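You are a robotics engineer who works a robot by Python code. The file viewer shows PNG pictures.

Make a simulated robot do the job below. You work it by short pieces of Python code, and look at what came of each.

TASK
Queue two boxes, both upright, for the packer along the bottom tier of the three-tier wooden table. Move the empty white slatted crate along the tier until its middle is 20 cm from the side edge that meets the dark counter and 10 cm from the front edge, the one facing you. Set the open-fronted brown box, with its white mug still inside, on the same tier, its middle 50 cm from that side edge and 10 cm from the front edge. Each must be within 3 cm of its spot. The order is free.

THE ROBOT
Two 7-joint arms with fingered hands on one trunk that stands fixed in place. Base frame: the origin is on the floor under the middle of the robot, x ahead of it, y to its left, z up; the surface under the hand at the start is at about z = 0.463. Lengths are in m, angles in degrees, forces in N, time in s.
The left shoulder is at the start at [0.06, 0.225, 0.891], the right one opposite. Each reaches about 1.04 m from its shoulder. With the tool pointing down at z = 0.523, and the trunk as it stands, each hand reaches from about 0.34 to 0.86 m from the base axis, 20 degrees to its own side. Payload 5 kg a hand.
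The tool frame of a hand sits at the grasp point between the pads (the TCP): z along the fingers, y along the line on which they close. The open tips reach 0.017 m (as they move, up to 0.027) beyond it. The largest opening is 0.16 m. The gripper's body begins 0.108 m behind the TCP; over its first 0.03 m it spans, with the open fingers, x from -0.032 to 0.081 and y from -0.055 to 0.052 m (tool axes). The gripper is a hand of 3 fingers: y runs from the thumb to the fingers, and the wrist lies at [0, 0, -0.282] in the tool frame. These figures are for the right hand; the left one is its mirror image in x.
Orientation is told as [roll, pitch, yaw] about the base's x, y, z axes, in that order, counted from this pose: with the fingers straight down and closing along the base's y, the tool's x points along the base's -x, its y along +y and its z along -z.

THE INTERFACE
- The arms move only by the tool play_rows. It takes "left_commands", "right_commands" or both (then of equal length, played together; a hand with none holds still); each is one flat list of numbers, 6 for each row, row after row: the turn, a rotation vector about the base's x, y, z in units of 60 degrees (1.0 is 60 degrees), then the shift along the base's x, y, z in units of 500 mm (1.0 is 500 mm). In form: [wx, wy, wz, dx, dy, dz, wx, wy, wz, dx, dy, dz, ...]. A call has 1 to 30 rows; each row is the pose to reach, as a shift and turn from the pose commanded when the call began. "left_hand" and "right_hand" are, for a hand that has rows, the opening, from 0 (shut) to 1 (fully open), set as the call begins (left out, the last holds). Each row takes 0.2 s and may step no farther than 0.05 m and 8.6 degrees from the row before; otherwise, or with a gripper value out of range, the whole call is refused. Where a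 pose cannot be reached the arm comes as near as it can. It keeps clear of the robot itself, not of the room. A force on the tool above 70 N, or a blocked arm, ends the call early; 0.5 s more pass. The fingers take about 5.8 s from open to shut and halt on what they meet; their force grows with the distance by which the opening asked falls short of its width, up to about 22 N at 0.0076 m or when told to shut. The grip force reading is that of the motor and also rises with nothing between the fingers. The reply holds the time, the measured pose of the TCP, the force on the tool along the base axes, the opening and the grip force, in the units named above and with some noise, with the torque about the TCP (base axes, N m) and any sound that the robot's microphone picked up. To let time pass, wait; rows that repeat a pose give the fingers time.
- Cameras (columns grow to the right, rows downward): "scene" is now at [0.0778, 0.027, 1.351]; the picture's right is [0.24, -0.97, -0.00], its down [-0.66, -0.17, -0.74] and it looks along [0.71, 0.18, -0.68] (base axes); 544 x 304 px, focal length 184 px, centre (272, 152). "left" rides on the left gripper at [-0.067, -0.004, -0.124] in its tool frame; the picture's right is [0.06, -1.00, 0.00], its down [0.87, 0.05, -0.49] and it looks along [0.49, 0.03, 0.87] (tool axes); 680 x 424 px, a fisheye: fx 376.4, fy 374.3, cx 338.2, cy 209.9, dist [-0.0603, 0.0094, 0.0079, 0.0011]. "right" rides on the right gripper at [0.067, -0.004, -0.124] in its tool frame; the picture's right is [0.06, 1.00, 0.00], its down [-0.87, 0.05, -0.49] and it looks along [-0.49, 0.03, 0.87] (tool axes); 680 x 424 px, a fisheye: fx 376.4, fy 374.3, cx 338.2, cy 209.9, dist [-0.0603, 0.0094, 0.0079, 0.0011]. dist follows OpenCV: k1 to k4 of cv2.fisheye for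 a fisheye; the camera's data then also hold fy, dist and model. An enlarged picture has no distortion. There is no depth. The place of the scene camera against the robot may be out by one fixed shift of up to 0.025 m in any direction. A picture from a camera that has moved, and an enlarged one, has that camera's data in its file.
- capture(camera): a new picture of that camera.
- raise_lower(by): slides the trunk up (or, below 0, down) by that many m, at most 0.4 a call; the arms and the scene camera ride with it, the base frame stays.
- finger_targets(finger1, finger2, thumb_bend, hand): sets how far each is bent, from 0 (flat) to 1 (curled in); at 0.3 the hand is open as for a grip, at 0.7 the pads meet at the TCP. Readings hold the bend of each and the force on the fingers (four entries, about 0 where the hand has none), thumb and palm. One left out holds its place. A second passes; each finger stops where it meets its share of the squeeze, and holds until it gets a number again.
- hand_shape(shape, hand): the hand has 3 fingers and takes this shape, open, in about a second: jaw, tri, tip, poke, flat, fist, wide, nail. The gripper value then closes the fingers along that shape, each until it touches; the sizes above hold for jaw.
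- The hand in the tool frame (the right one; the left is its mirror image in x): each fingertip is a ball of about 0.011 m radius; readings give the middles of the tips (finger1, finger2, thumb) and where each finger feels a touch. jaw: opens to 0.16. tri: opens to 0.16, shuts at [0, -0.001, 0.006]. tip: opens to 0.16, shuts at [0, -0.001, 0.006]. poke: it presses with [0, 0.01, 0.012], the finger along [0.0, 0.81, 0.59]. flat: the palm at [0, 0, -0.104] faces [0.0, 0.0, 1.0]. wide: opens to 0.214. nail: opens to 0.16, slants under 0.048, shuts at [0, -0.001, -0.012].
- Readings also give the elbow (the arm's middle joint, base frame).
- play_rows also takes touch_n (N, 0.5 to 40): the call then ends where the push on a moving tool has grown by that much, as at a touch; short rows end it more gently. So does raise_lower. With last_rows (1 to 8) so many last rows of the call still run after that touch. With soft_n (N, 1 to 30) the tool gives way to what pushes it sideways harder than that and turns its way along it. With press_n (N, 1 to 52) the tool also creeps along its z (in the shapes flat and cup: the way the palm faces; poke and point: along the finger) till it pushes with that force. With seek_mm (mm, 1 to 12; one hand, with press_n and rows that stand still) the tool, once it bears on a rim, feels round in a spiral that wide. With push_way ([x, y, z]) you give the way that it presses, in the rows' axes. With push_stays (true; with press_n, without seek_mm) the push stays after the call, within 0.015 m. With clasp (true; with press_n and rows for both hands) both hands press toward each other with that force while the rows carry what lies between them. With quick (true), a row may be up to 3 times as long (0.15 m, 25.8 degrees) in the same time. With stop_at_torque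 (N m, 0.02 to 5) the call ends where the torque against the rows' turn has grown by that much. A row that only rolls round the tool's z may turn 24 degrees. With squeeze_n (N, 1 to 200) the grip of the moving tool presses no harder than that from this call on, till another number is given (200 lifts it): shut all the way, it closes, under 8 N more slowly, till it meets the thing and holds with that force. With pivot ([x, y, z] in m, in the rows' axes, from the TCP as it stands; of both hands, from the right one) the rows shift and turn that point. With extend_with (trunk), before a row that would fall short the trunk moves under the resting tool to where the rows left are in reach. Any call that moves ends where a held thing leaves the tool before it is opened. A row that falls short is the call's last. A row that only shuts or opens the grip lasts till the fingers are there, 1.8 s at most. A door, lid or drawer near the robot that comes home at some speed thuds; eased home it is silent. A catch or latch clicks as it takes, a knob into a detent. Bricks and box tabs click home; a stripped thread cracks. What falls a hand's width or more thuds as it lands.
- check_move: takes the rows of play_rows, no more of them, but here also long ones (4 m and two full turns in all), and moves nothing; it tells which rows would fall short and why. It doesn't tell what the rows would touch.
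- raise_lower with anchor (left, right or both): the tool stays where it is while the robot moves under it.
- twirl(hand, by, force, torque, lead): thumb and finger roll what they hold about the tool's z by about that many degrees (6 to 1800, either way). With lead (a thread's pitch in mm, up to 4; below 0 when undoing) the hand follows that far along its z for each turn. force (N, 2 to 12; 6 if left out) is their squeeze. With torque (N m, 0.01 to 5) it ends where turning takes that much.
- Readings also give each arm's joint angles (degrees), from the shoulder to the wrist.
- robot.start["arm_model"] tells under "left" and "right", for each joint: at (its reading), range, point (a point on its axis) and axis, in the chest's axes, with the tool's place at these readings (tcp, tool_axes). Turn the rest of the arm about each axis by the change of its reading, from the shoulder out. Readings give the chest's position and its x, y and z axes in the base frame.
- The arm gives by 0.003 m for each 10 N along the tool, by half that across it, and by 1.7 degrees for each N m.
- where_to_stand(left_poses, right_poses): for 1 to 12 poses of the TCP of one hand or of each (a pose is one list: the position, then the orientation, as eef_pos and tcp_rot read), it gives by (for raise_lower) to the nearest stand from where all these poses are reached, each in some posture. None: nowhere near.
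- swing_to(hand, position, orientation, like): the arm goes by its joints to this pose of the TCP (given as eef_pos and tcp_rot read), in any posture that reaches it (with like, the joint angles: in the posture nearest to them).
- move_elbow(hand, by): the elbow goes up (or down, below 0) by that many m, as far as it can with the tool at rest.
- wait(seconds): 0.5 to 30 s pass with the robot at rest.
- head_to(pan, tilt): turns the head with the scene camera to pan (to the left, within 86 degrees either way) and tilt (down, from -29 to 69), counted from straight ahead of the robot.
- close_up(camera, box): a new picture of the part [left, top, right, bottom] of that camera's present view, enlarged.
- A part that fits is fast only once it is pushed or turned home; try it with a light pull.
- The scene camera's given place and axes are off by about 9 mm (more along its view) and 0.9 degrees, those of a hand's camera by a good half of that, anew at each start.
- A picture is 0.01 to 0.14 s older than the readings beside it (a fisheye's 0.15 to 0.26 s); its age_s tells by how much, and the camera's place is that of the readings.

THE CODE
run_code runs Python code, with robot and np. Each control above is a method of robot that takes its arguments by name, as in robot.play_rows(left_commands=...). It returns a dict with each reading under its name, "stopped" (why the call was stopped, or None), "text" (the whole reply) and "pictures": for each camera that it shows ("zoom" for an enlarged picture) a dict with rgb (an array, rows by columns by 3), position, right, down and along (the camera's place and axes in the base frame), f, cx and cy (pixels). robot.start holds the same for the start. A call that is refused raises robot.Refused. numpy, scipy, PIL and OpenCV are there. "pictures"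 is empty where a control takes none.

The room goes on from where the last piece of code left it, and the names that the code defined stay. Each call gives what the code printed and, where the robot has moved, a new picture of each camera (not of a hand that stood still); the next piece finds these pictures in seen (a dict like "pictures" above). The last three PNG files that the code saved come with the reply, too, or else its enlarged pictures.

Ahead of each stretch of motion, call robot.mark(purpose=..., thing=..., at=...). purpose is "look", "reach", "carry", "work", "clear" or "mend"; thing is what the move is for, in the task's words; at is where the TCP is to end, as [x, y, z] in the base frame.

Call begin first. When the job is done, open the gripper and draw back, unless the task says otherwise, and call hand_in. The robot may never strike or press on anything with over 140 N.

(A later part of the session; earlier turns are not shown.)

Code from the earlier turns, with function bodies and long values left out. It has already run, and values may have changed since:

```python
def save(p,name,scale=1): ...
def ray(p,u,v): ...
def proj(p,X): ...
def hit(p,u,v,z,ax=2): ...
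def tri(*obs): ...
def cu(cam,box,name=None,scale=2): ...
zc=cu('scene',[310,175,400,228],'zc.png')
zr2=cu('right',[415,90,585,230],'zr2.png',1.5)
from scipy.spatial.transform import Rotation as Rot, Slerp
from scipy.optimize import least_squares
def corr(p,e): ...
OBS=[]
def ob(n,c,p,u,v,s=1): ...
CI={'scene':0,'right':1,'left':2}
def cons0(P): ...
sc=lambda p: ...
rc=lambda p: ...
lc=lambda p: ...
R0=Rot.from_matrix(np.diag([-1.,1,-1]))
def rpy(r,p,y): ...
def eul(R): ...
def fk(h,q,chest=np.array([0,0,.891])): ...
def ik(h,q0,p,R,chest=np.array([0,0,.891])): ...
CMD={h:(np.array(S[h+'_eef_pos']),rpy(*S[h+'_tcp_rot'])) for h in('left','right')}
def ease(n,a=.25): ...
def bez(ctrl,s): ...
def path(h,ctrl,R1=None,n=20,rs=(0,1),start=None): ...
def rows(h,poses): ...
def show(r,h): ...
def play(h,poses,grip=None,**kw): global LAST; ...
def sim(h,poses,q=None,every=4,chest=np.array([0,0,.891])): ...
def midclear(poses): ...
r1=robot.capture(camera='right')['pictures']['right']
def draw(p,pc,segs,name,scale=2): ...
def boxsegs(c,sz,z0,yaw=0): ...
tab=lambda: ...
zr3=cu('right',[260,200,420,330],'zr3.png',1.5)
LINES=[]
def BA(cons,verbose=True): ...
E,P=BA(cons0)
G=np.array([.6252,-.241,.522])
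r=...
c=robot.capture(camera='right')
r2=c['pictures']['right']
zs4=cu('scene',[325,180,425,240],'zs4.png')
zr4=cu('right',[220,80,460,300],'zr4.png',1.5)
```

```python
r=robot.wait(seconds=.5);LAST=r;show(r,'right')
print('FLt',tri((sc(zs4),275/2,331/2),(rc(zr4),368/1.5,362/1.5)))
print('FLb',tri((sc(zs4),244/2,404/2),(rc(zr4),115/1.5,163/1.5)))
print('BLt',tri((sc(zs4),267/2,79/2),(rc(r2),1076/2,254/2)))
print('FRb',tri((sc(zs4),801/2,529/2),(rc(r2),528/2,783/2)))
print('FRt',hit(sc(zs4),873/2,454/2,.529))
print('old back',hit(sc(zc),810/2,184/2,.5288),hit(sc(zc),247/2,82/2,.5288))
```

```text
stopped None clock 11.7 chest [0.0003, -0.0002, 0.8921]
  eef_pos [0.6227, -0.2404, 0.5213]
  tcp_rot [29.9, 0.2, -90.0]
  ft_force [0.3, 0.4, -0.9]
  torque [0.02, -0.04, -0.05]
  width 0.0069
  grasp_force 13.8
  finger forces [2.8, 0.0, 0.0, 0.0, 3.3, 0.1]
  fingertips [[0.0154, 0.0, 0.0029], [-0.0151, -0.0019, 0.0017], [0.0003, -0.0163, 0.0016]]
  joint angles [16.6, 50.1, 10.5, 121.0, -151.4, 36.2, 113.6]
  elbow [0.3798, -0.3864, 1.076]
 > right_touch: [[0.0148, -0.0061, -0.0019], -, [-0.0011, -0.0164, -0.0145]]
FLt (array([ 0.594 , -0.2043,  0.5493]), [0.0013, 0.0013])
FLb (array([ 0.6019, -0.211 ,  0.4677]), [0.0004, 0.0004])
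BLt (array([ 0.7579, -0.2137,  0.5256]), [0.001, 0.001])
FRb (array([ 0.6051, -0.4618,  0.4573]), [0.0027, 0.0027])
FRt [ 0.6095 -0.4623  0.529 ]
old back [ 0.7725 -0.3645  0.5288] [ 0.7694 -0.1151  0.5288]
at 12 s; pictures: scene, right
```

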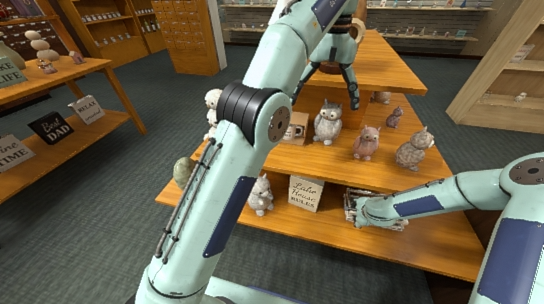

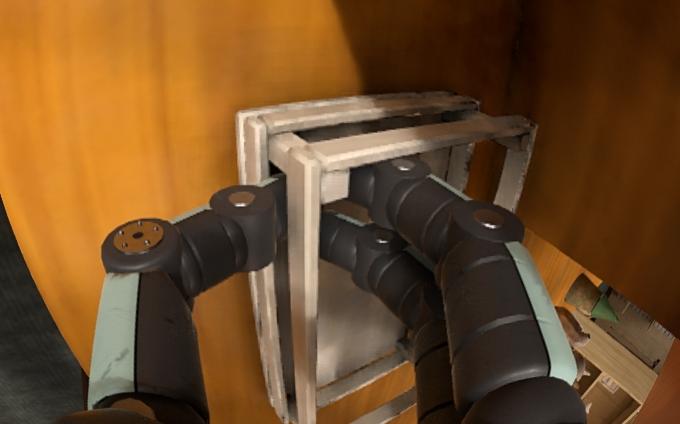

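```python
robot.mark(purpose='mend',thing='white slatted crate',at=[float(x) for x in G])
r=play('right',[CMD['right']],grip=.27)
r3=robot.capture(camera='right')['pictures']['right'];save(r3,'r3.png',2)
zs5=cu('scene',[325,180,425,240],'zs5.png')
```

```text
stopped None clock 16.9 chest [0.0001, -0.0001, 0.8921]
  eef_pos [0.6252, -0.2402, 0.5261]
  tcp_rot [31.0, 0.0, -89.9]
  ft_force [-0.4, 0.3, 3.6]
  torque [0.0, -0.62, 0.02]
  width 0.0519
  grasp_force 0.2
  finger forces [0.0, 0.1, 0.0, 0.0, 65.5, 0.1]
  fingertips [[0.0152, 0.0317, 0.0059], [-0.0154, 0.0323, 0.0057], [0.0004, -0.0389, 0.0032]]
  joint angles [17.4, 50.1, 11.2, 121.6, -153.7, 37.6, 114.3]
  elbow [0.3802, -0.3892, 1.0751]
 > right_touch: [-, -, [0.0004, -0.0449, -0.002]]
 > right joints allow a turn about the tool's z of: [130.0, -310.0]
at 18 s; pictures: scene, right, r3.png, zs5.png
```

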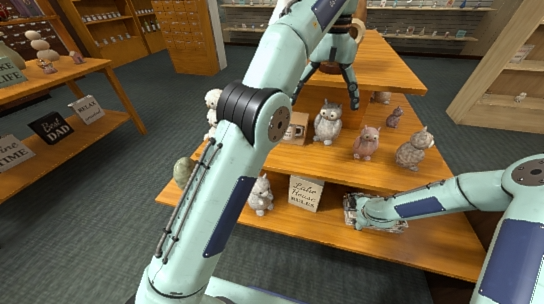

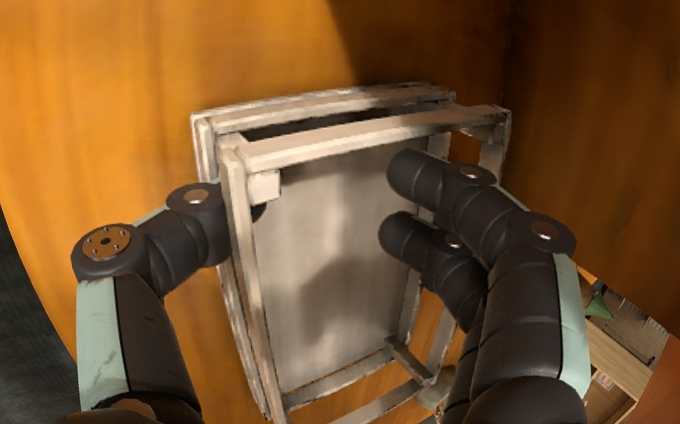

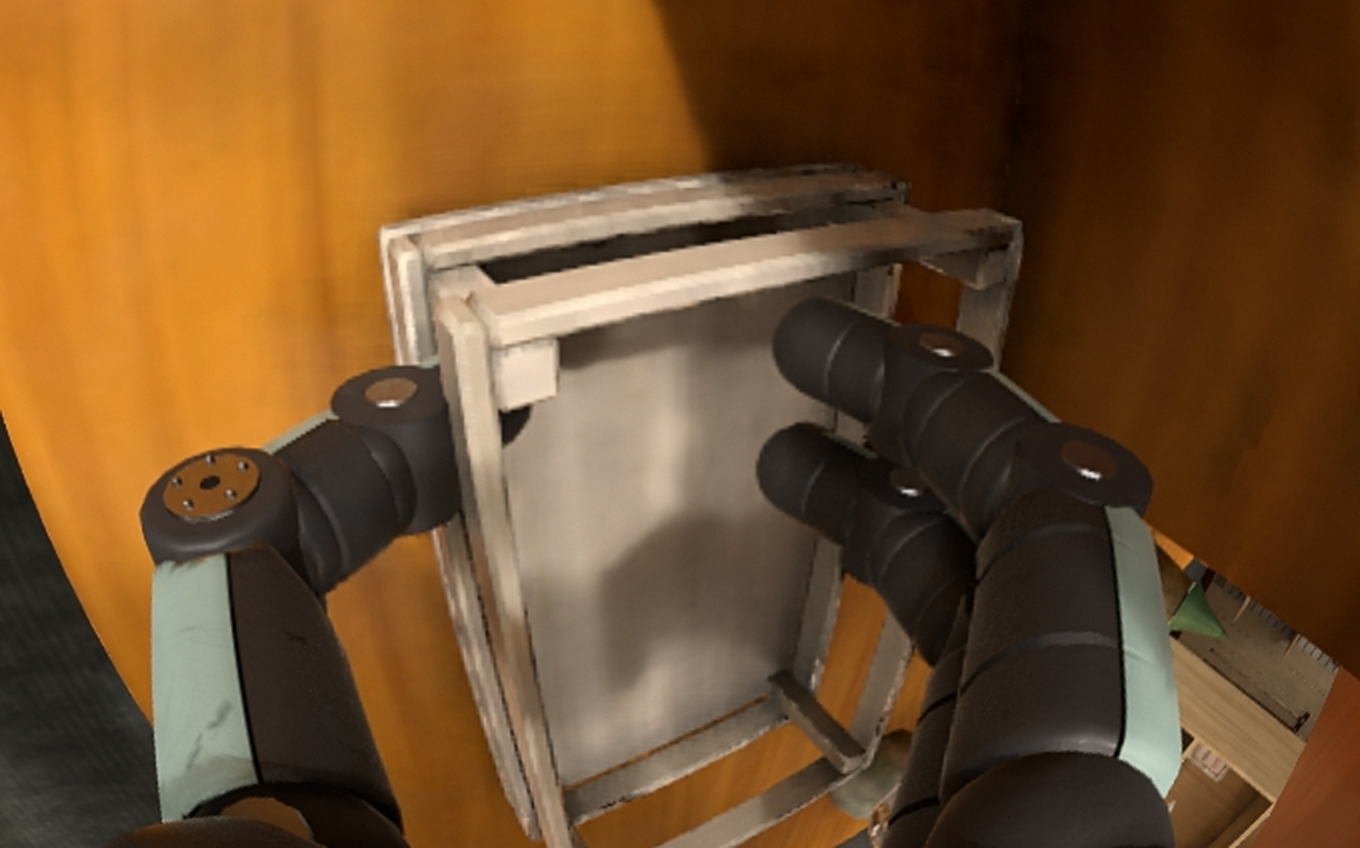

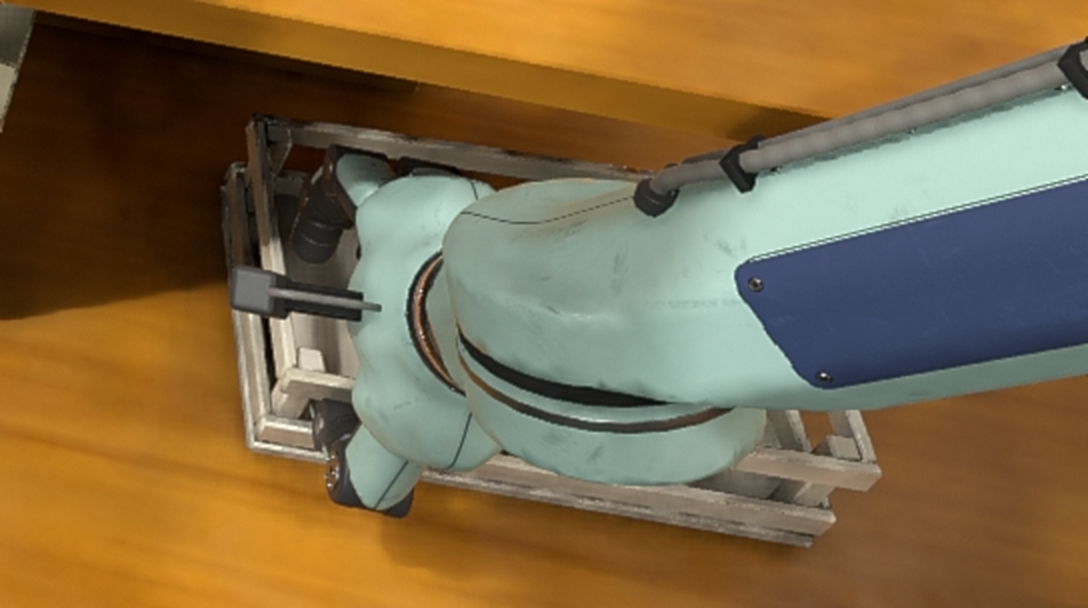

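```python
CW,CL,CH=.148,.249,.0677
def cpt(n): return np.array([(-1 if n[0]=='F' else 1)*CW/2,(1 if n[1]=='L' else -1)*CL/2,CH if n[2]=='t' else 0])
def fitcrate(obs,x0=(.67,-.33,.461,0,0,0),flat=False):
    def f(x):
        R=Rot.from_euler('xyz',x[3:],degrees=True);r=[]
        for n,p,u,v in obs:
            o,d=ray(p,u,v);r+=list(np.cross(d,x[:3]+R.apply(cpt(n))-o)*1000)
        if flat: r+=[(x[2]-.4615)*3000,x[3]*30,x[4]*30]
        return r
    s=least_squares(f,x0);print('crate',s.x,'res',np.round(np.linalg.norm(s.fun[:3*len(obs)].reshape(-1,3),axis=1),1));return s.x
o=[(n,rc(r3),u/2,v/2) for n,u,v in(('FLb',381,228),('FLt',455,325),('BLt',1022,223),('BRt',865,770))]+[(n,sc(zs5),u/2,v/2) for n,u,v in(('FLb',249,449),('FLt',281,376),('BLt',252,115),('FRb',809,548),('FRt',882,472))]
X=fitcrate(o);Rk=Rot.from_euler('xyz',X[3:],degrees=True)
for n in('FLb','FRb','BLb','BRb','FLt'):print(n,X[:3]+Rk.apply(cpt(n)))
def tips(r,h): return np.array(r[h+'_eef_pos'])+(rpy(*r[h+'_tcp_rot'])*R0).apply(np.array(r[h+'_fingertips']))
T=tips(r,'right');print(T,Rk.inv().apply(T-X[:3]))
# thumb joints, from the discs in the hand camera
Rt=rpy(*r['right_tcp_rot'])*R0;pt=np.array(r['right_eef_pos'])
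for u,v,xx in((391,392,.013),(210,483,.014),(940,345,.028),(1089,461,.029)):
    Y=hit(rc(r3),u/2,v/2,pt[1]+xx,1);print('joint',Y,Rt.inv().apply(Y-pt))
zr5=cu('right',[150,130,310,290],'zr5.png',1.5)
zs6=cu('scene',[340,205,380,232],'zs6.png')
```

```text
crate [ 0.6596 -0.3323  0.4649 -0.2201  1.6799  3.2815] res [1.5 2.1 1.5 2.1 0.7 2.6 0.7 1.7 2.4]
FLb [ 0.5786 -0.2123  0.4666]
FRb [ 0.5929 -0.4609  0.4676]
BLb [ 0.7263 -0.2038  0.4623]
BRb [ 0.7406 -0.4524  0.4632]
FLt [ 0.5806 -0.2119  0.5343]
[[ 0.6554 -0.2249  0.5374]
 [ 0.6558 -0.2555  0.5378]
 [ 0.5935 -0.2399  0.5033]] [[-0.0002  0.1072  0.0729]
 [-0.0015  0.0766  0.0732]
 [-0.0618  0.096   0.037 ]]
joint [ 0.5694 -0.2272  0.525 ] [ 0.0131 -0.0484 -0.0278]
joint [ 0.5376 -0.2262  0.5431] [ 0.0142 -0.0663 -0.0597]
joint [ 0.6448 -0.2122  0.5706] [ 0.028   0.0397 -0.028 ]
joint [ 0.6346 -0.2112  0.6058] [ 0.029   0.0491 -0.0635]
at 21 s; pictures: zr5.png, zs6.png
```

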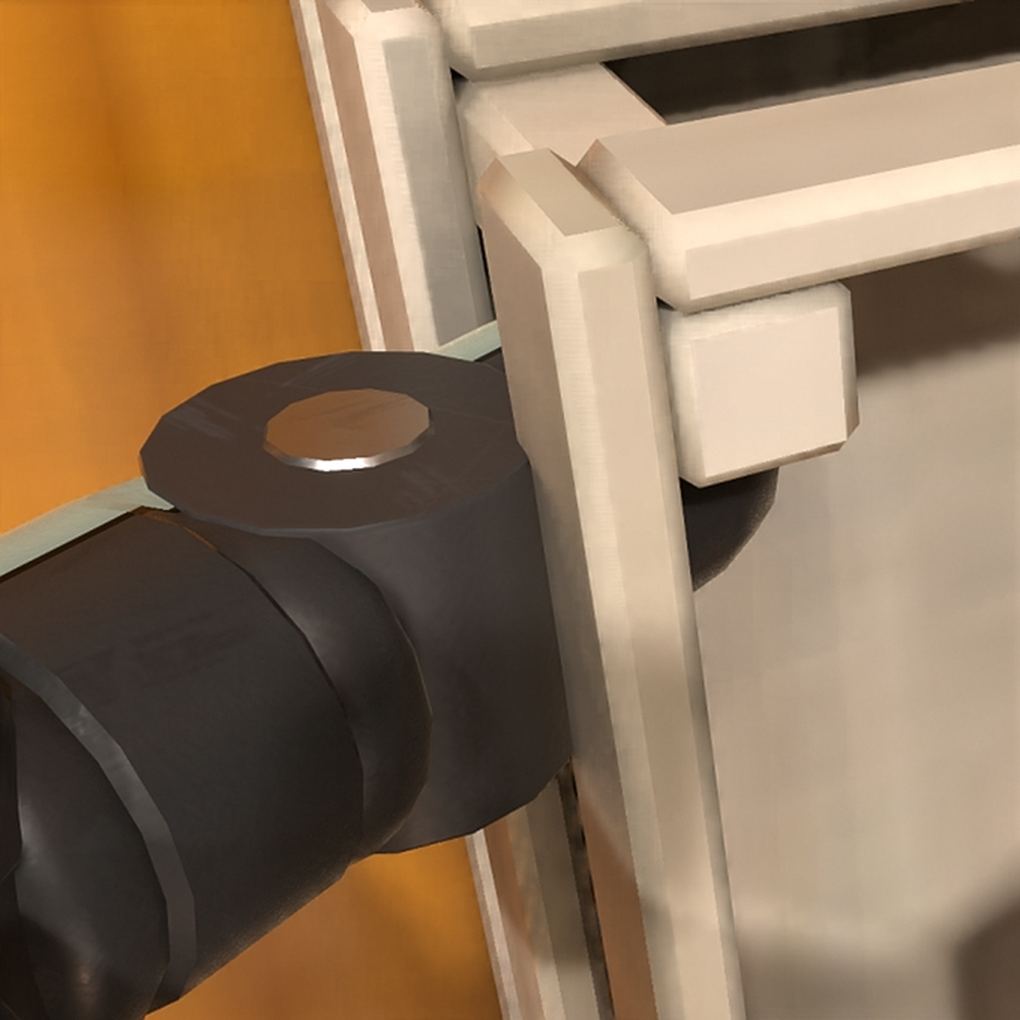

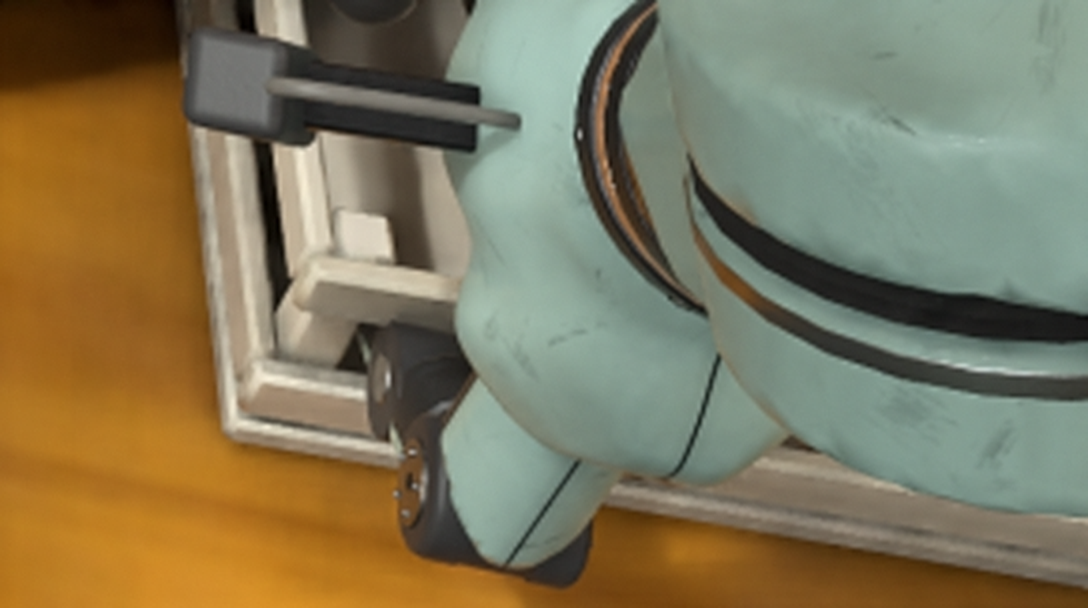

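```python
def tooltri(p,r,uv1,uv2,dx=.0303,e=True):
    Rt=rpy(*r['right_tcp_rot'])*R0;pt=np.array(r['right_eef_pos'])
    a=rc(p) if e else p;b=dict(a);b['position']=a['position']+Rt.apply([dx,0,0])
    Y,err=tri((a,uv1[0]/2,uv1[1]/2),(b,uv2[0]/2,uv2[1]/2));return Rt.inv().apply(Y-pt),err
for e in(True,False):
    print('disc',tooltri(r3,r,(940,345),(906,484),e=e),'tip',tooltri(r3,r,(820,345),(800,466),e=e))
    a=rc(r3) if e else r3
    print([proj(a,t)*2 for t in T])
print(r['right_bend'])
```

```text
disc (array([ 0.022 ,  0.0461, -0.0131]), [0.0001, 0.0001]) tip (array([0.0098, 0.0294, 0.0109]), [0.0001, 0.0001])
[array([839.325 , 331.8568]), array([818.8773, 460.173 ]), array([488.836 , 380.6402])]
disc (array([ 0.0186,  0.046 , -0.0065]), [0.0, 0.0]) tip (array([0.0065, 0.0293, 0.0177]), [0.0, 0.0])
[array([848.6131, 329.1939]), array([827.4397, 463.8322]), array([480.6231, 383.2684])]
[0.59, 0.59, 0.55]
at 21 s; pictures: none, as the robot has not moved
```

```python
def Rtilt(t,yaw=-90): return Rot.from_euler('y',-t,degrees=True)*rpy(0,0,yaw)
th=np.array([0,-.038,.004])
p0,Ra=CMD['right'];t0=p0+(Ra*R0).apply(th);print('commanded thumb',t0)
def by_tip(tp,tilt,off): R=Rtilt(tilt);return (np.array(tp)-(R*R0).apply(off),R)
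ps=[by_tip([t0[0]+dx,t0[1],z],tl,th) for dx,z,tl in((0,.5,32),(0,.5005,36),(0,.5005,40),(-.002,.5005,43),(-.006,.5008,45),(-.012,.501,45),(-.018,.501,45),(-.024,.501,45),(-.029,.501,45),(-.031,.501,45))]
print(robot.check_move(right_commands=rows('right',ps))['text'])
robot.mark(purpose='mend',thing='white slatted crate',at=[float(x) for x in ps[-1][0]])
r=play('right',ps)
```

```text
commanded thumb [ 0.5943 -0.241   0.4995]
right hand would fall short: row 4, 5, 6, 7, 8, 9, 10 (row 4: joint 5 at its end (1 is at the shoulder); short by 0.005 m and 5.0 degrees; another posture of the arm reaches the last pose; with extend_with the robot looks for a place from which the rows are in reach)
right fingertips at the last pose, as now bent (base frame): [[0.614, -0.226, 0.55], [0.614, -0.256, 0.55], [0.562, -0.241, 0.502]]
stopped None clock 24.3 chest [-0.0001, -0.0007, 0.8927]
  eef_pos [0.6217, -0.2412, 0.5303]
  tcp_rot [38.1, -0.2, -90.1]
  ft_force [-0.7, 1.6, 3.3]
  torque [0.01, -0.19, -0.01]
  width 0.0535
  grasp_force 0.1
  finger forces [0.0, 0.1, 0.0, 0.0, 39.9, 0.0]
  fingertips [[0.0152, 0.0317, 0.0059], [-0.0154, 0.0323, 0.0057], [0.0001, -0.0425, 0.0037]]
  joint angles [44.8, 62.2, 41.4, 126.4, -164.6, 64.3, 86.3]
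  elbow [0.3404, -0.5076, 0.961]
 > right_touch: [-, -, [0.0004, -0.0468, -0.0015]]
 > right hand out of reach, approached as far as the arm can: row 4 (row 4: joint 5 at its end (1 is at the shoulder); short by 0.005 m and 5.0 degrees)
 > right joints allow a turn about the tool's z of: [100.0, -260.0]
at 24 s; pictures: scene, right
```

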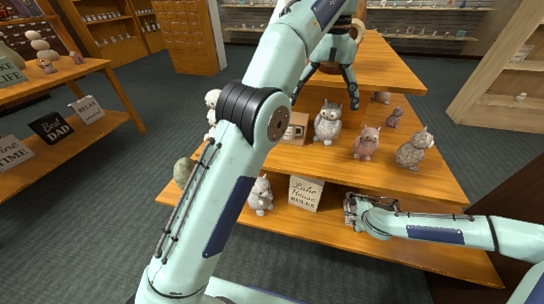

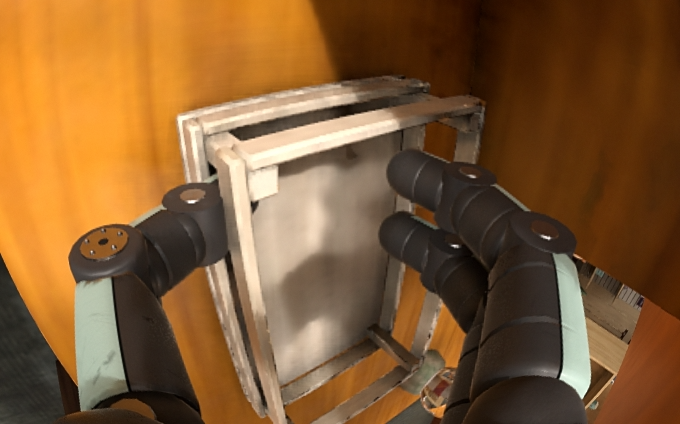

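```python
def resync(h,r=None):
    r=r or LAST;CMD[h]=(np.array(r[h+'_eef_pos']),rpy(*r[h+'_tcp_rot']))
def play(h,poses,grip=None,check=True,**kw):
    global LAST
    a={h+'_commands':rows(h,poses)}
    if check:
        t=robot.check_move(**a)['text']
        if 'every row is in reach' not in t: raise RuntimeError(t)
    if grip is not None:a[h+'_hand']=grip
    r=robot.play_rows(**a,**kw);LAST=r
    CMD[h]=(np.array(poses[-1][0]),poses[-1][1])
    if r['stopped'] or 'out of reach' in r['text']: resync(h)
    show(r,h);print('  bend',r[h+'_bend']);return r
print(r['right_bend'])
r=robot.finger_targets(thumb_bend=.64,hand='right');LAST=r;show(r,'right');print(r['right_bend'],tips(r,'right'))
```

```text
[0.59, 0.59, 0.54]
stopped None clock 27.4 chest [0.0001, -0.0007, 0.8926]
  eef_pos [0.6206, -0.2416, 0.5287]
  tcp_rot [37.9, -0.2, -90.1]
  ft_force [-0.1, 0.0, 0.1]
  torque [0.09, -0.13, 0.0]
  width 0.0567
  grasp_force 10.2
  finger forces [0.1, 0.0, 0.1, 0.0, 21.4, 0.0]
  fingertips [[0.0152, 0.0317, 0.0059], [-0.0154, 0.0323, 0.0057], [-0.0001, -0.0381, 0.0041]]
  joint angles [44.8, 62.2, 41.2, 126.2, -164.4, 64.2, 86.2]
  elbow [0.3425, -0.5069, 0.9605]
 > right_touch: [-, -, [-0.0001, -0.0419, -0.0032]]
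[0.59, 0.59, 0.56] [[ 0.6493 -0.2264  0.5435]
 [ 0.6496 -0.257   0.5441]
 [ 0.5931 -0.2417  0.5021]]
at 27 s; pictures: scene
```

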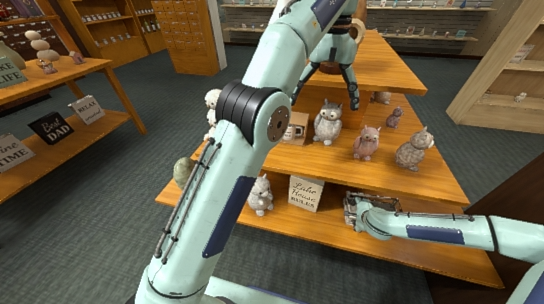

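```python
r=robot.finger_targets(thumb_bend=.64,hand='right');LAST=r;show(r,'right');print(r['right_bend'],tips(r,'right'))
r4=robot.capture(camera='right')['pictures']['right'];save(r4,'r4.png',2)
zs7=cu('scene',[325,180,425,240],'zs7.png')
```

```text
stopped None clock 28.3 chest [0.0001, -0.0007, 0.8926]
  eef_pos [0.6206, -0.2416, 0.5286]
  tcp_rot [37.8, -0.2, -90.0]
  ft_force [-0.9, -0.2, -0.2]
  torque [0.01, -0.1, 0.01]
  width 0.0551
  grasp_force 8.9
  finger forces [0.1, 0.0, 0.0, 0.0, 18.5, 0.1]
  fingertips [[0.0152, 0.0317, 0.0059], [-0.0154, 0.0323, 0.0057], [-0.0001, -0.0365, 0.0045]]
  joint angles [44.7, 62.2, 41.2, 126.2, -164.3, 64.2, 86.1]
  elbow [0.3401, -0.5082, 0.9602]
 > right_touch: [-, -, [0.0, -0.0406, -0.0029]]
[0.59, 0.59, 0.57] [[ 0.6493 -0.2263  0.5433]
 [ 0.6496 -0.2569  0.5439]
 [ 0.5945 -0.2418  0.5027]]
at 28 s; pictures: scene, r4.png, zs7.png
```

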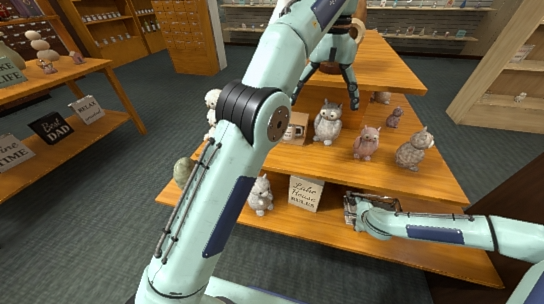

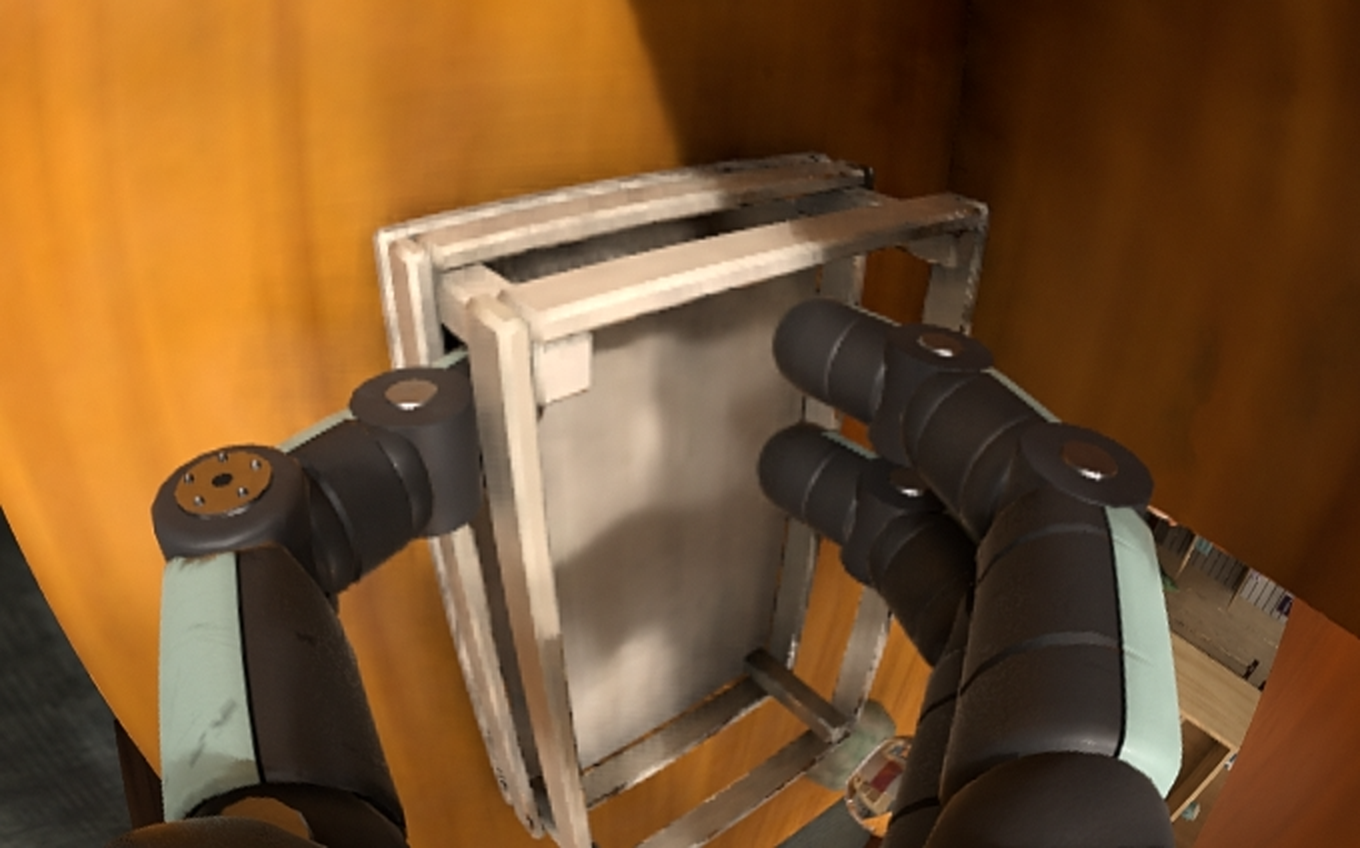

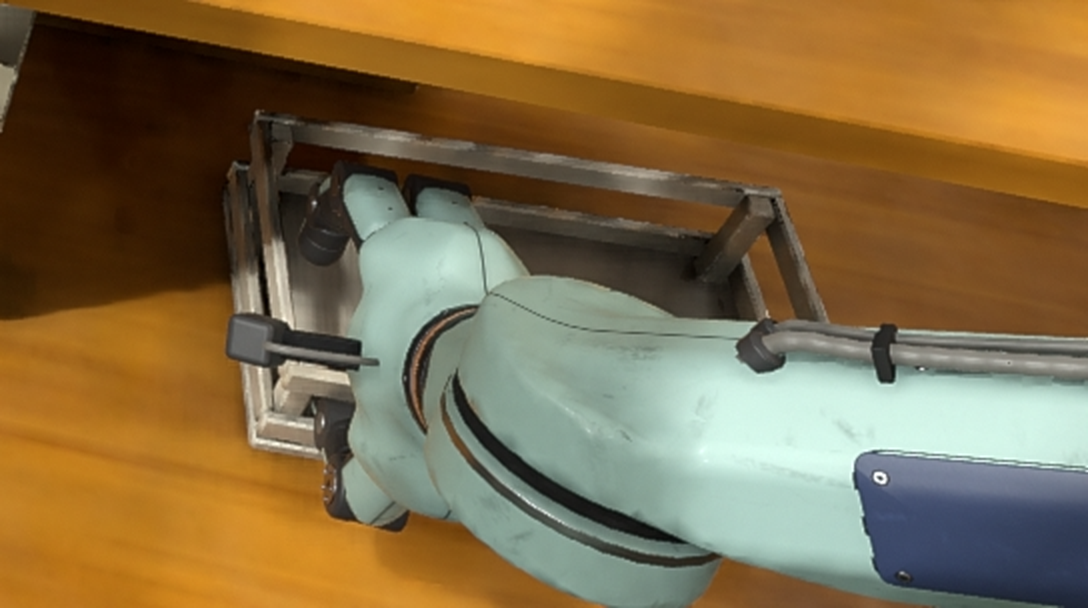

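```python
resync('right')
r=play('right',[CMD['right']],grip=.15,squeeze_n=200,check=False);print(tips(r,'right'))
```

```text
stopped None clock 30.3 chest [0.0001, -0.0007, 0.8926]
  eef_pos [0.6213, -0.2415, 0.5288]
  tcp_rot [37.8, -0.3, -90.0]
  ft_force [-0.4, 0.3, 0.3]
  torque [-0.02, -0.16, -0.01]
  width 0.0214
  grasp_force 0.0
  finger forces [0.1, 0.1, 0.0, 0.1, 12.0, 0.1]
  fingertips [[0.0151, 0.0221, 0.0062], [-0.015, 0.0222, 0.0062], [0.0004, -0.0274, 0.0072]]
  joint angles [44.7, 62.2, 41.2, 126.1, -164.2, 64.2, 86.1]
  elbow [0.3401, -0.5082, 0.9602]
 > right_touch: [-, -, [-0.0002, -0.0346, -0.0005]]
 > right joints allow a turn about the tool's z of: [100.0, -260.0]
  bend [0.64, 0.64, 0.64]
[[ 0.6426 -0.2264  0.5374]
 [ 0.6426 -0.2565  0.5376]
 [ 0.6041 -0.2412  0.5063]]
at 30 s; pictures: scene, right
```

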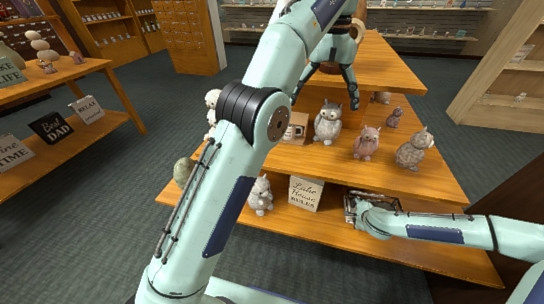

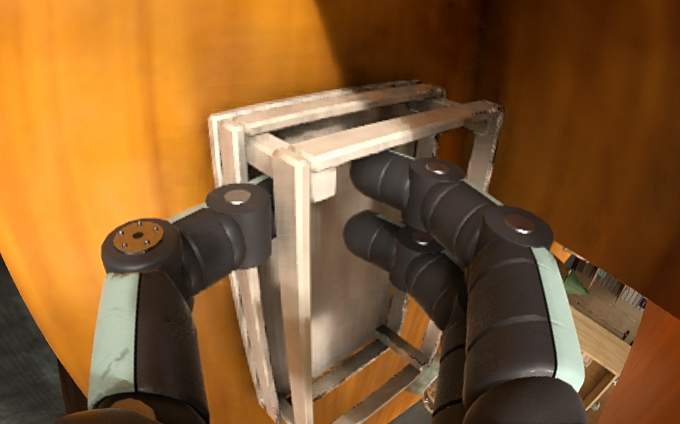

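```python
r5=robot.capture(camera='right')['pictures']['right'];save(r5,'r5.png',2)
zs8=cu('scene',[325,180,425,240],'zs8.png')
zr6=cu('right',[190,110,370,290],'zr6.png',1.5)
```

```text
at 30 s; pictures: r5.png, zs8.png, zr6.png
```

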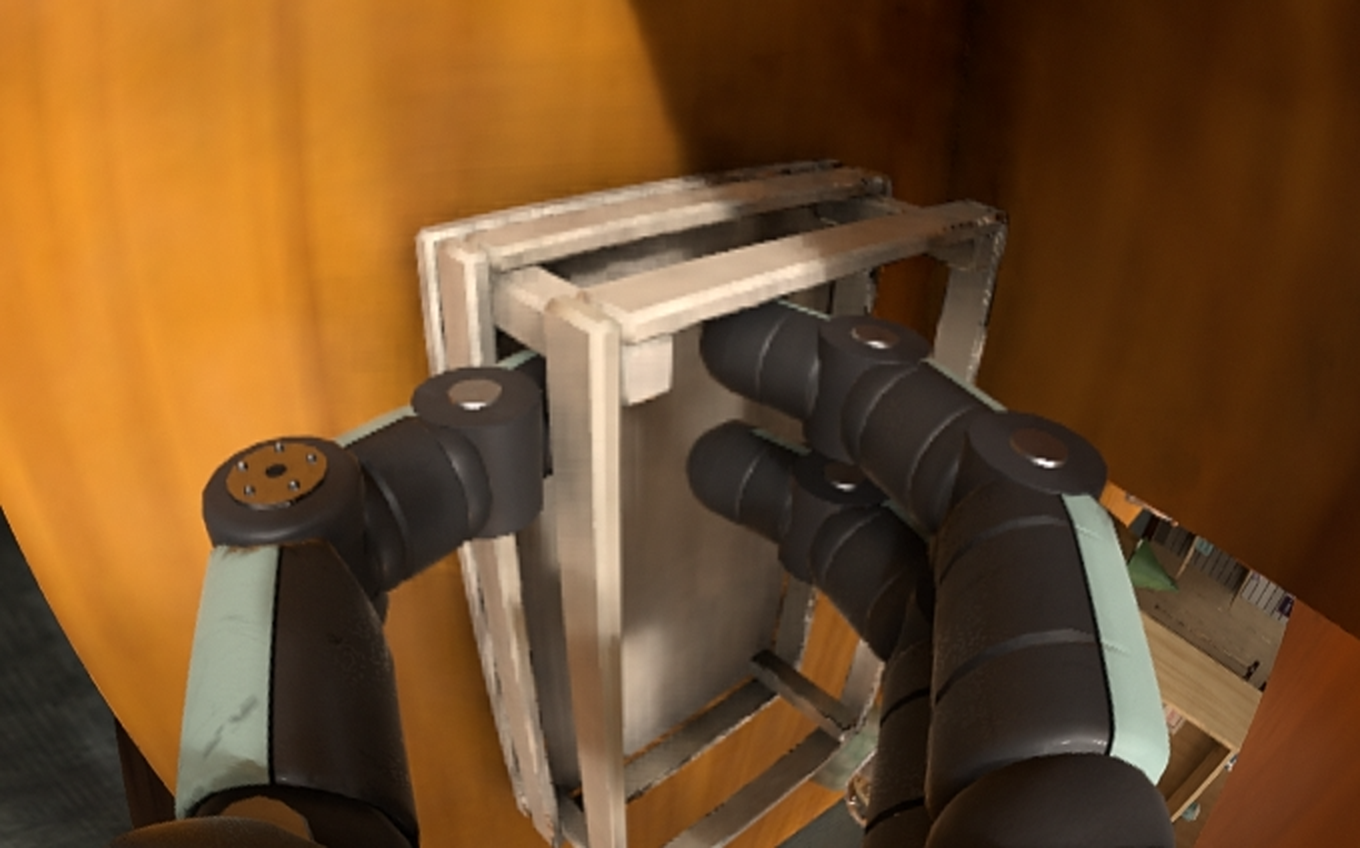

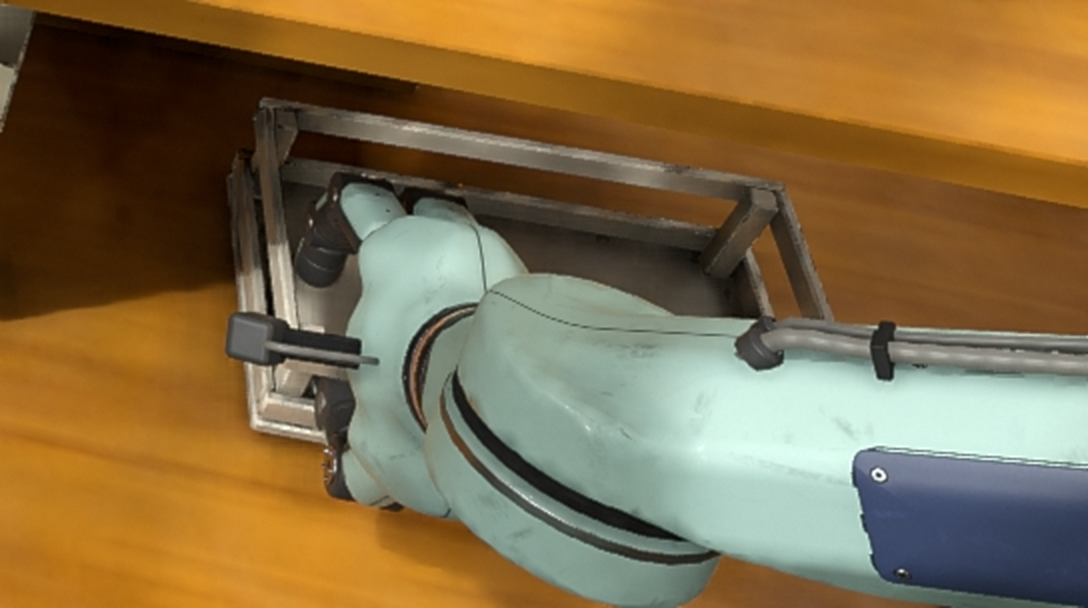

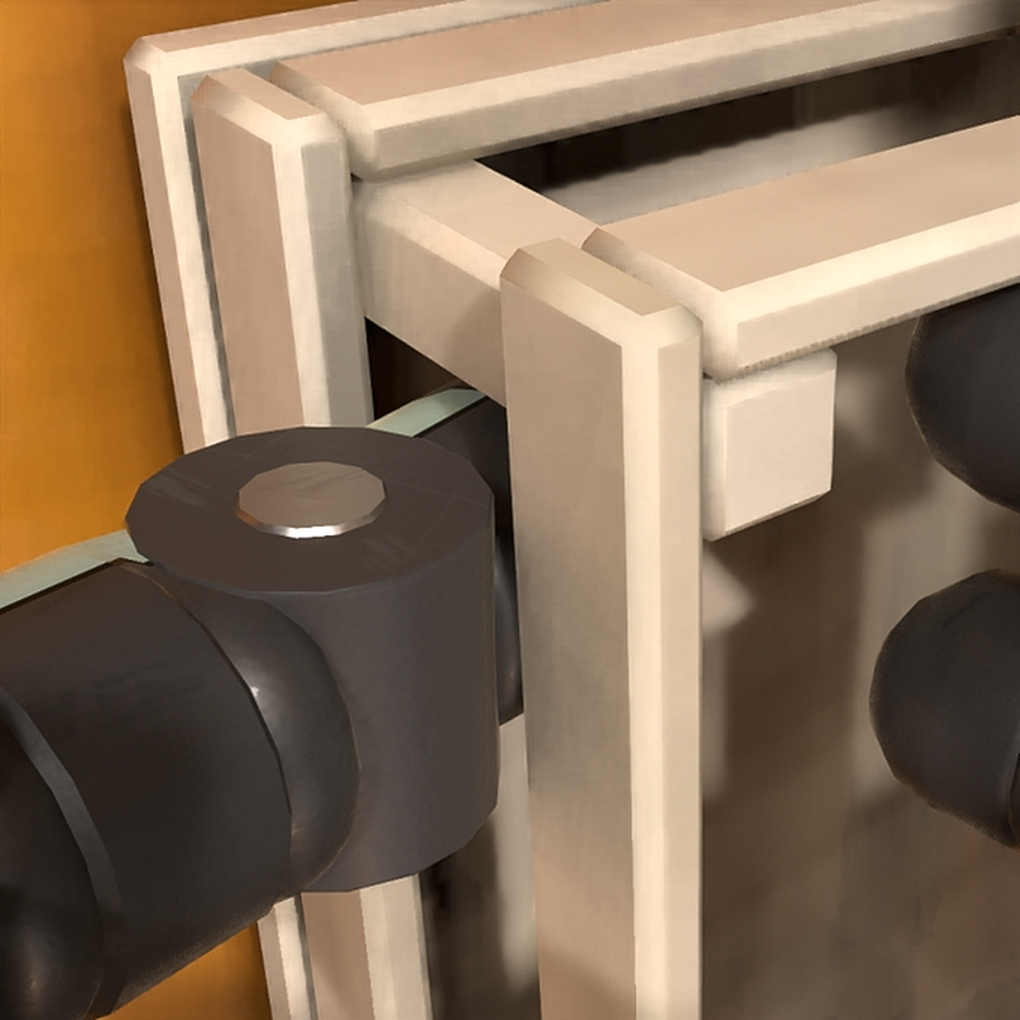

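```python
o=[(n,rc(r5),u/2,v/2) for n,u,v in(('FLb',418,233),('FLt',598,323),('BLt',1008,215),('BRt',840,742))]+[(n,sc(zs8),u/2,v/2) for n,u,v in(('FLb',252,433),('BLt',259,100),('BRt',785,182))]
X=fitcrate(o);Rk=Rot.from_euler('xyz',X[3:],degrees=True)
for n in('FLb','FRb','BLb','BRb','FLt'):print(n,X[:3]+Rk.apply(cpt(n)))
T=tips(r,'right');print(Rk.inv().apply(T-X[:3])+[CW/2,0,0])
# heights of the slat edges on the front face
def oncrate(p,u,v):
    o_,d=ray(p,u,v);o_=Rk.inv().apply(o_-X[:3]);d=Rk.inv().apply(d);return o_+d*(CL/2-.001-o_[1])/d[1],o_+d*(-CW/2-o_[0])/d[0]
for uv in((123,62),(192,102),(274,147),(500,275),(622,347)): print(oncrate(rc(zr6),uv[0]/1.5,uv[1]/1.5))
r=robot.wait(seconds=1);LAST=r;show(r,'right')
```

```text
crate [ 0.6636 -0.3353  0.4694  0.2274  5.3167  1.5302] res [3.2 0.8 1.3 5.7 3.7 2.3 5. ]
FLb [ 0.5867 -0.2129  0.4767]
FRb [ 0.5932 -0.4618  0.4757]
BLb [ 0.734  -0.2089  0.463 ]
BRb [ 0.7406 -0.4578  0.462 ]
FLt [ 0.593  -0.213   0.5441]
[[0.0496 0.1098 0.0656]
 [0.0489 0.0797 0.0659]
 [0.0138 0.0958 0.0311]]
(array([-0.0745,  0.1235,  0.0068]), array([-0.074 ,  0.1231,  0.0057]))
(array([-0.0748,  0.1235,  0.0182]), array([-0.074 ,  0.1229,  0.0166]))
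(array([-0.0748,  0.1235,  0.0299]), array([-0.074 ,  0.1229,  0.0284]))
(array([-0.0752,  0.1235,  0.0572]), array([-0.074 ,  0.1226,  0.0554]))
(array([-0.0756,  0.1235,  0.0694]), array([-0.074 ,  0.1223,  0.0673]))
stopped None clock 31.3 chest [0.0001, -0.0007, 0.8926]
  eef_pos [0.6208, -0.2414, 0.5283]
  tcp_rot [37.7, -0.2, -90.0]
  ft_force [0.3, 1.2, -1.0]
  torque [0.01, 0.0, 0.04]
  width 0.0242
  grasp_force 0.0
  finger forces [0.0, 0.1, 0.0, 0.0, 3.3, 0.0]
  fingertips [[0.0151, 0.0221, 0.0062], [-0.015, 0.0222, 0.0062], [0.0, -0.0263, 0.006]]
  joint angles [44.7, 62.2, 41.2, 126.1, -164.1, 64.2, 86.0]
  elbow [0.3401, -0.5082, 0.9602]
 > right_touch: [-, -, [0.0009, -0.03, -0.0061]]
at 31 s; pictures: scene
```

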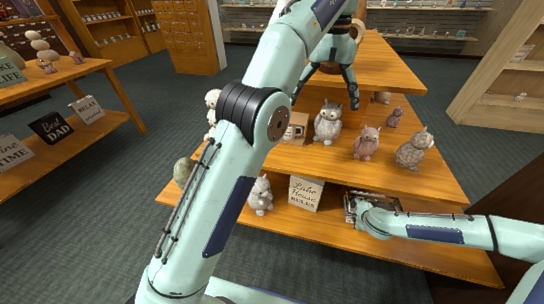

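```python
resync('right');th=np.array(r['right_fingertips'][2]);t0=tips(r,'right')[2];print(t0)
for tl in (37,36,35,34,33):
    ps=[by_tip(t0+[dx,0,dz],37.7+(tl-37.7)*k,th) for dx,dz,k in((0,-.003,.1),(-.002,-.0065,.2),(-.007,-.0065,.4),(-.013,-.006,.6),(-.019,-.0055,.8),(-.023,-.0055,.95),(-.025,-.0055,1))]
    t=robot.check_move(right_commands=rows('right',ps))['text'];print(tl,t)
    if 'every row' in t: break
robot.mark(purpose='mend',thing='white slatted crate',at=[float(x) for x in ps[-1][0]])
r=play('right',ps);print(tips(r,'right'))
```

```text
[ 0.6037 -0.2415  0.5075]
37 right hand would fall short: row 2, 3, 4, 5, 6, 7 (row 2: joint 5 at its end (1 is at the shoulder); short by 0.003 m and 0.0 degrees; another posture of the arm reaches the last pose; with extend_with the robot looks for a place from which the rows are in reach)
right fingertips at the last pose, as now bent (base frame): [[0.618, -0.226, 0.531], [0.618, -0.256, 0.531], [0.579, -0.241, 0.502]]
36 every row is in reach
right fingertips at the last pose, as now bent (base frame): [[0.618, -0.226, 0.53], [0.618, -0.256, 0.53], [0.579, -0.241, 0.502]]
stopped None clock 33.3 chest [0.0003, -0.0009, 0.8906]
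  eef_pos [0.5974, -0.2421, 0.5231]
  tcp_rot [35.9, 0.1, -90.1]
  ft_force [1.5, 0.3, -2.0]
  torque [0.01, -0.04, 0.01]
  width 0.0242
  grasp_force 0.0
  finger forces [0.1, 0.0, 0.0, 0.1, 4.6, 0.0]
  fingertips [[0.0151, 0.0221, 0.0062], [-0.015, 0.0222, 0.0062], [0.0003, -0.024, 0.0048]]
  joint angles [44.2, 60.5, 39.2, 129.1, -164.0, 63.7, 89.0]
  elbow [0.3389, -0.5063, 0.9704]
 > right_touch: [-, -, [0.0004, -0.0284, -0.0049]]
 > right joints allow a turn about the tool's z of: [0.0, 0.0]
  bend [0.64, 0.64, 0.64]
[[ 0.619  -0.2271  0.5311]
 [ 0.619  -0.2572  0.5311]
 [ 0.5808 -0.2417  0.5051]]
at 33 s; pictures: scene, right
```

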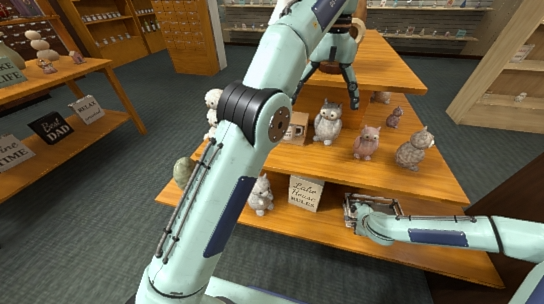

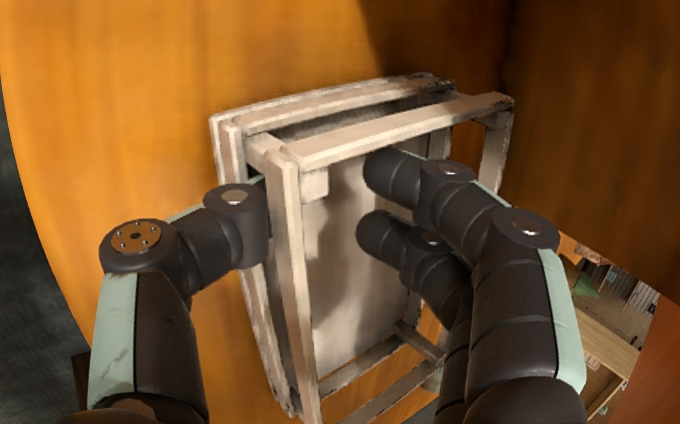

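```python
r=robot.wait(seconds=1);LAST=r;show(r,'right');print(tips(r,'right'))
r6=robot.capture(camera='right')['pictures']['right'];save(r6,'r6.png',2)
zs9=cu('scene',[325,180,425,240],'zs9.png')
zr7=cu('right',[190,50,530,424],'zr7.png',2)
```

```text
stopped None clock 34.3 chest [0.0003, -0.0009, 0.8906]
  eef_pos [0.5973, -0.2422, 0.5231]
  tcp_rot [36.0, 0.1, -90.2]
  ft_force [0.7, 0.1, -0.9]
  torque [0.03, -0.05, 0.01]
  width 0.0229
  grasp_force 0.0
  finger forces [0.0, 0.0, 0.0, 0.0, 7.1, 0.0]
  fingertips [[0.0151, 0.0221, 0.0062], [-0.015, 0.0222, 0.0062], [0.0003, -0.024, 0.0048]]
  joint angles [44.2, 60.5, 39.2, 129.1, -164.0, 63.7, 89.0]
  elbow [0.3367, -0.5084, 0.9709]
 > right_touch: [-, -, [0.0002, -0.0293, -0.0027]]
[[ 0.6189 -0.2272  0.5311]
 [ 0.6189 -0.2573  0.5311]
 [ 0.5807 -0.2418  0.5051]]
at 34 s; pictures: scene, r6.png, zs9.png, zr7.png
```

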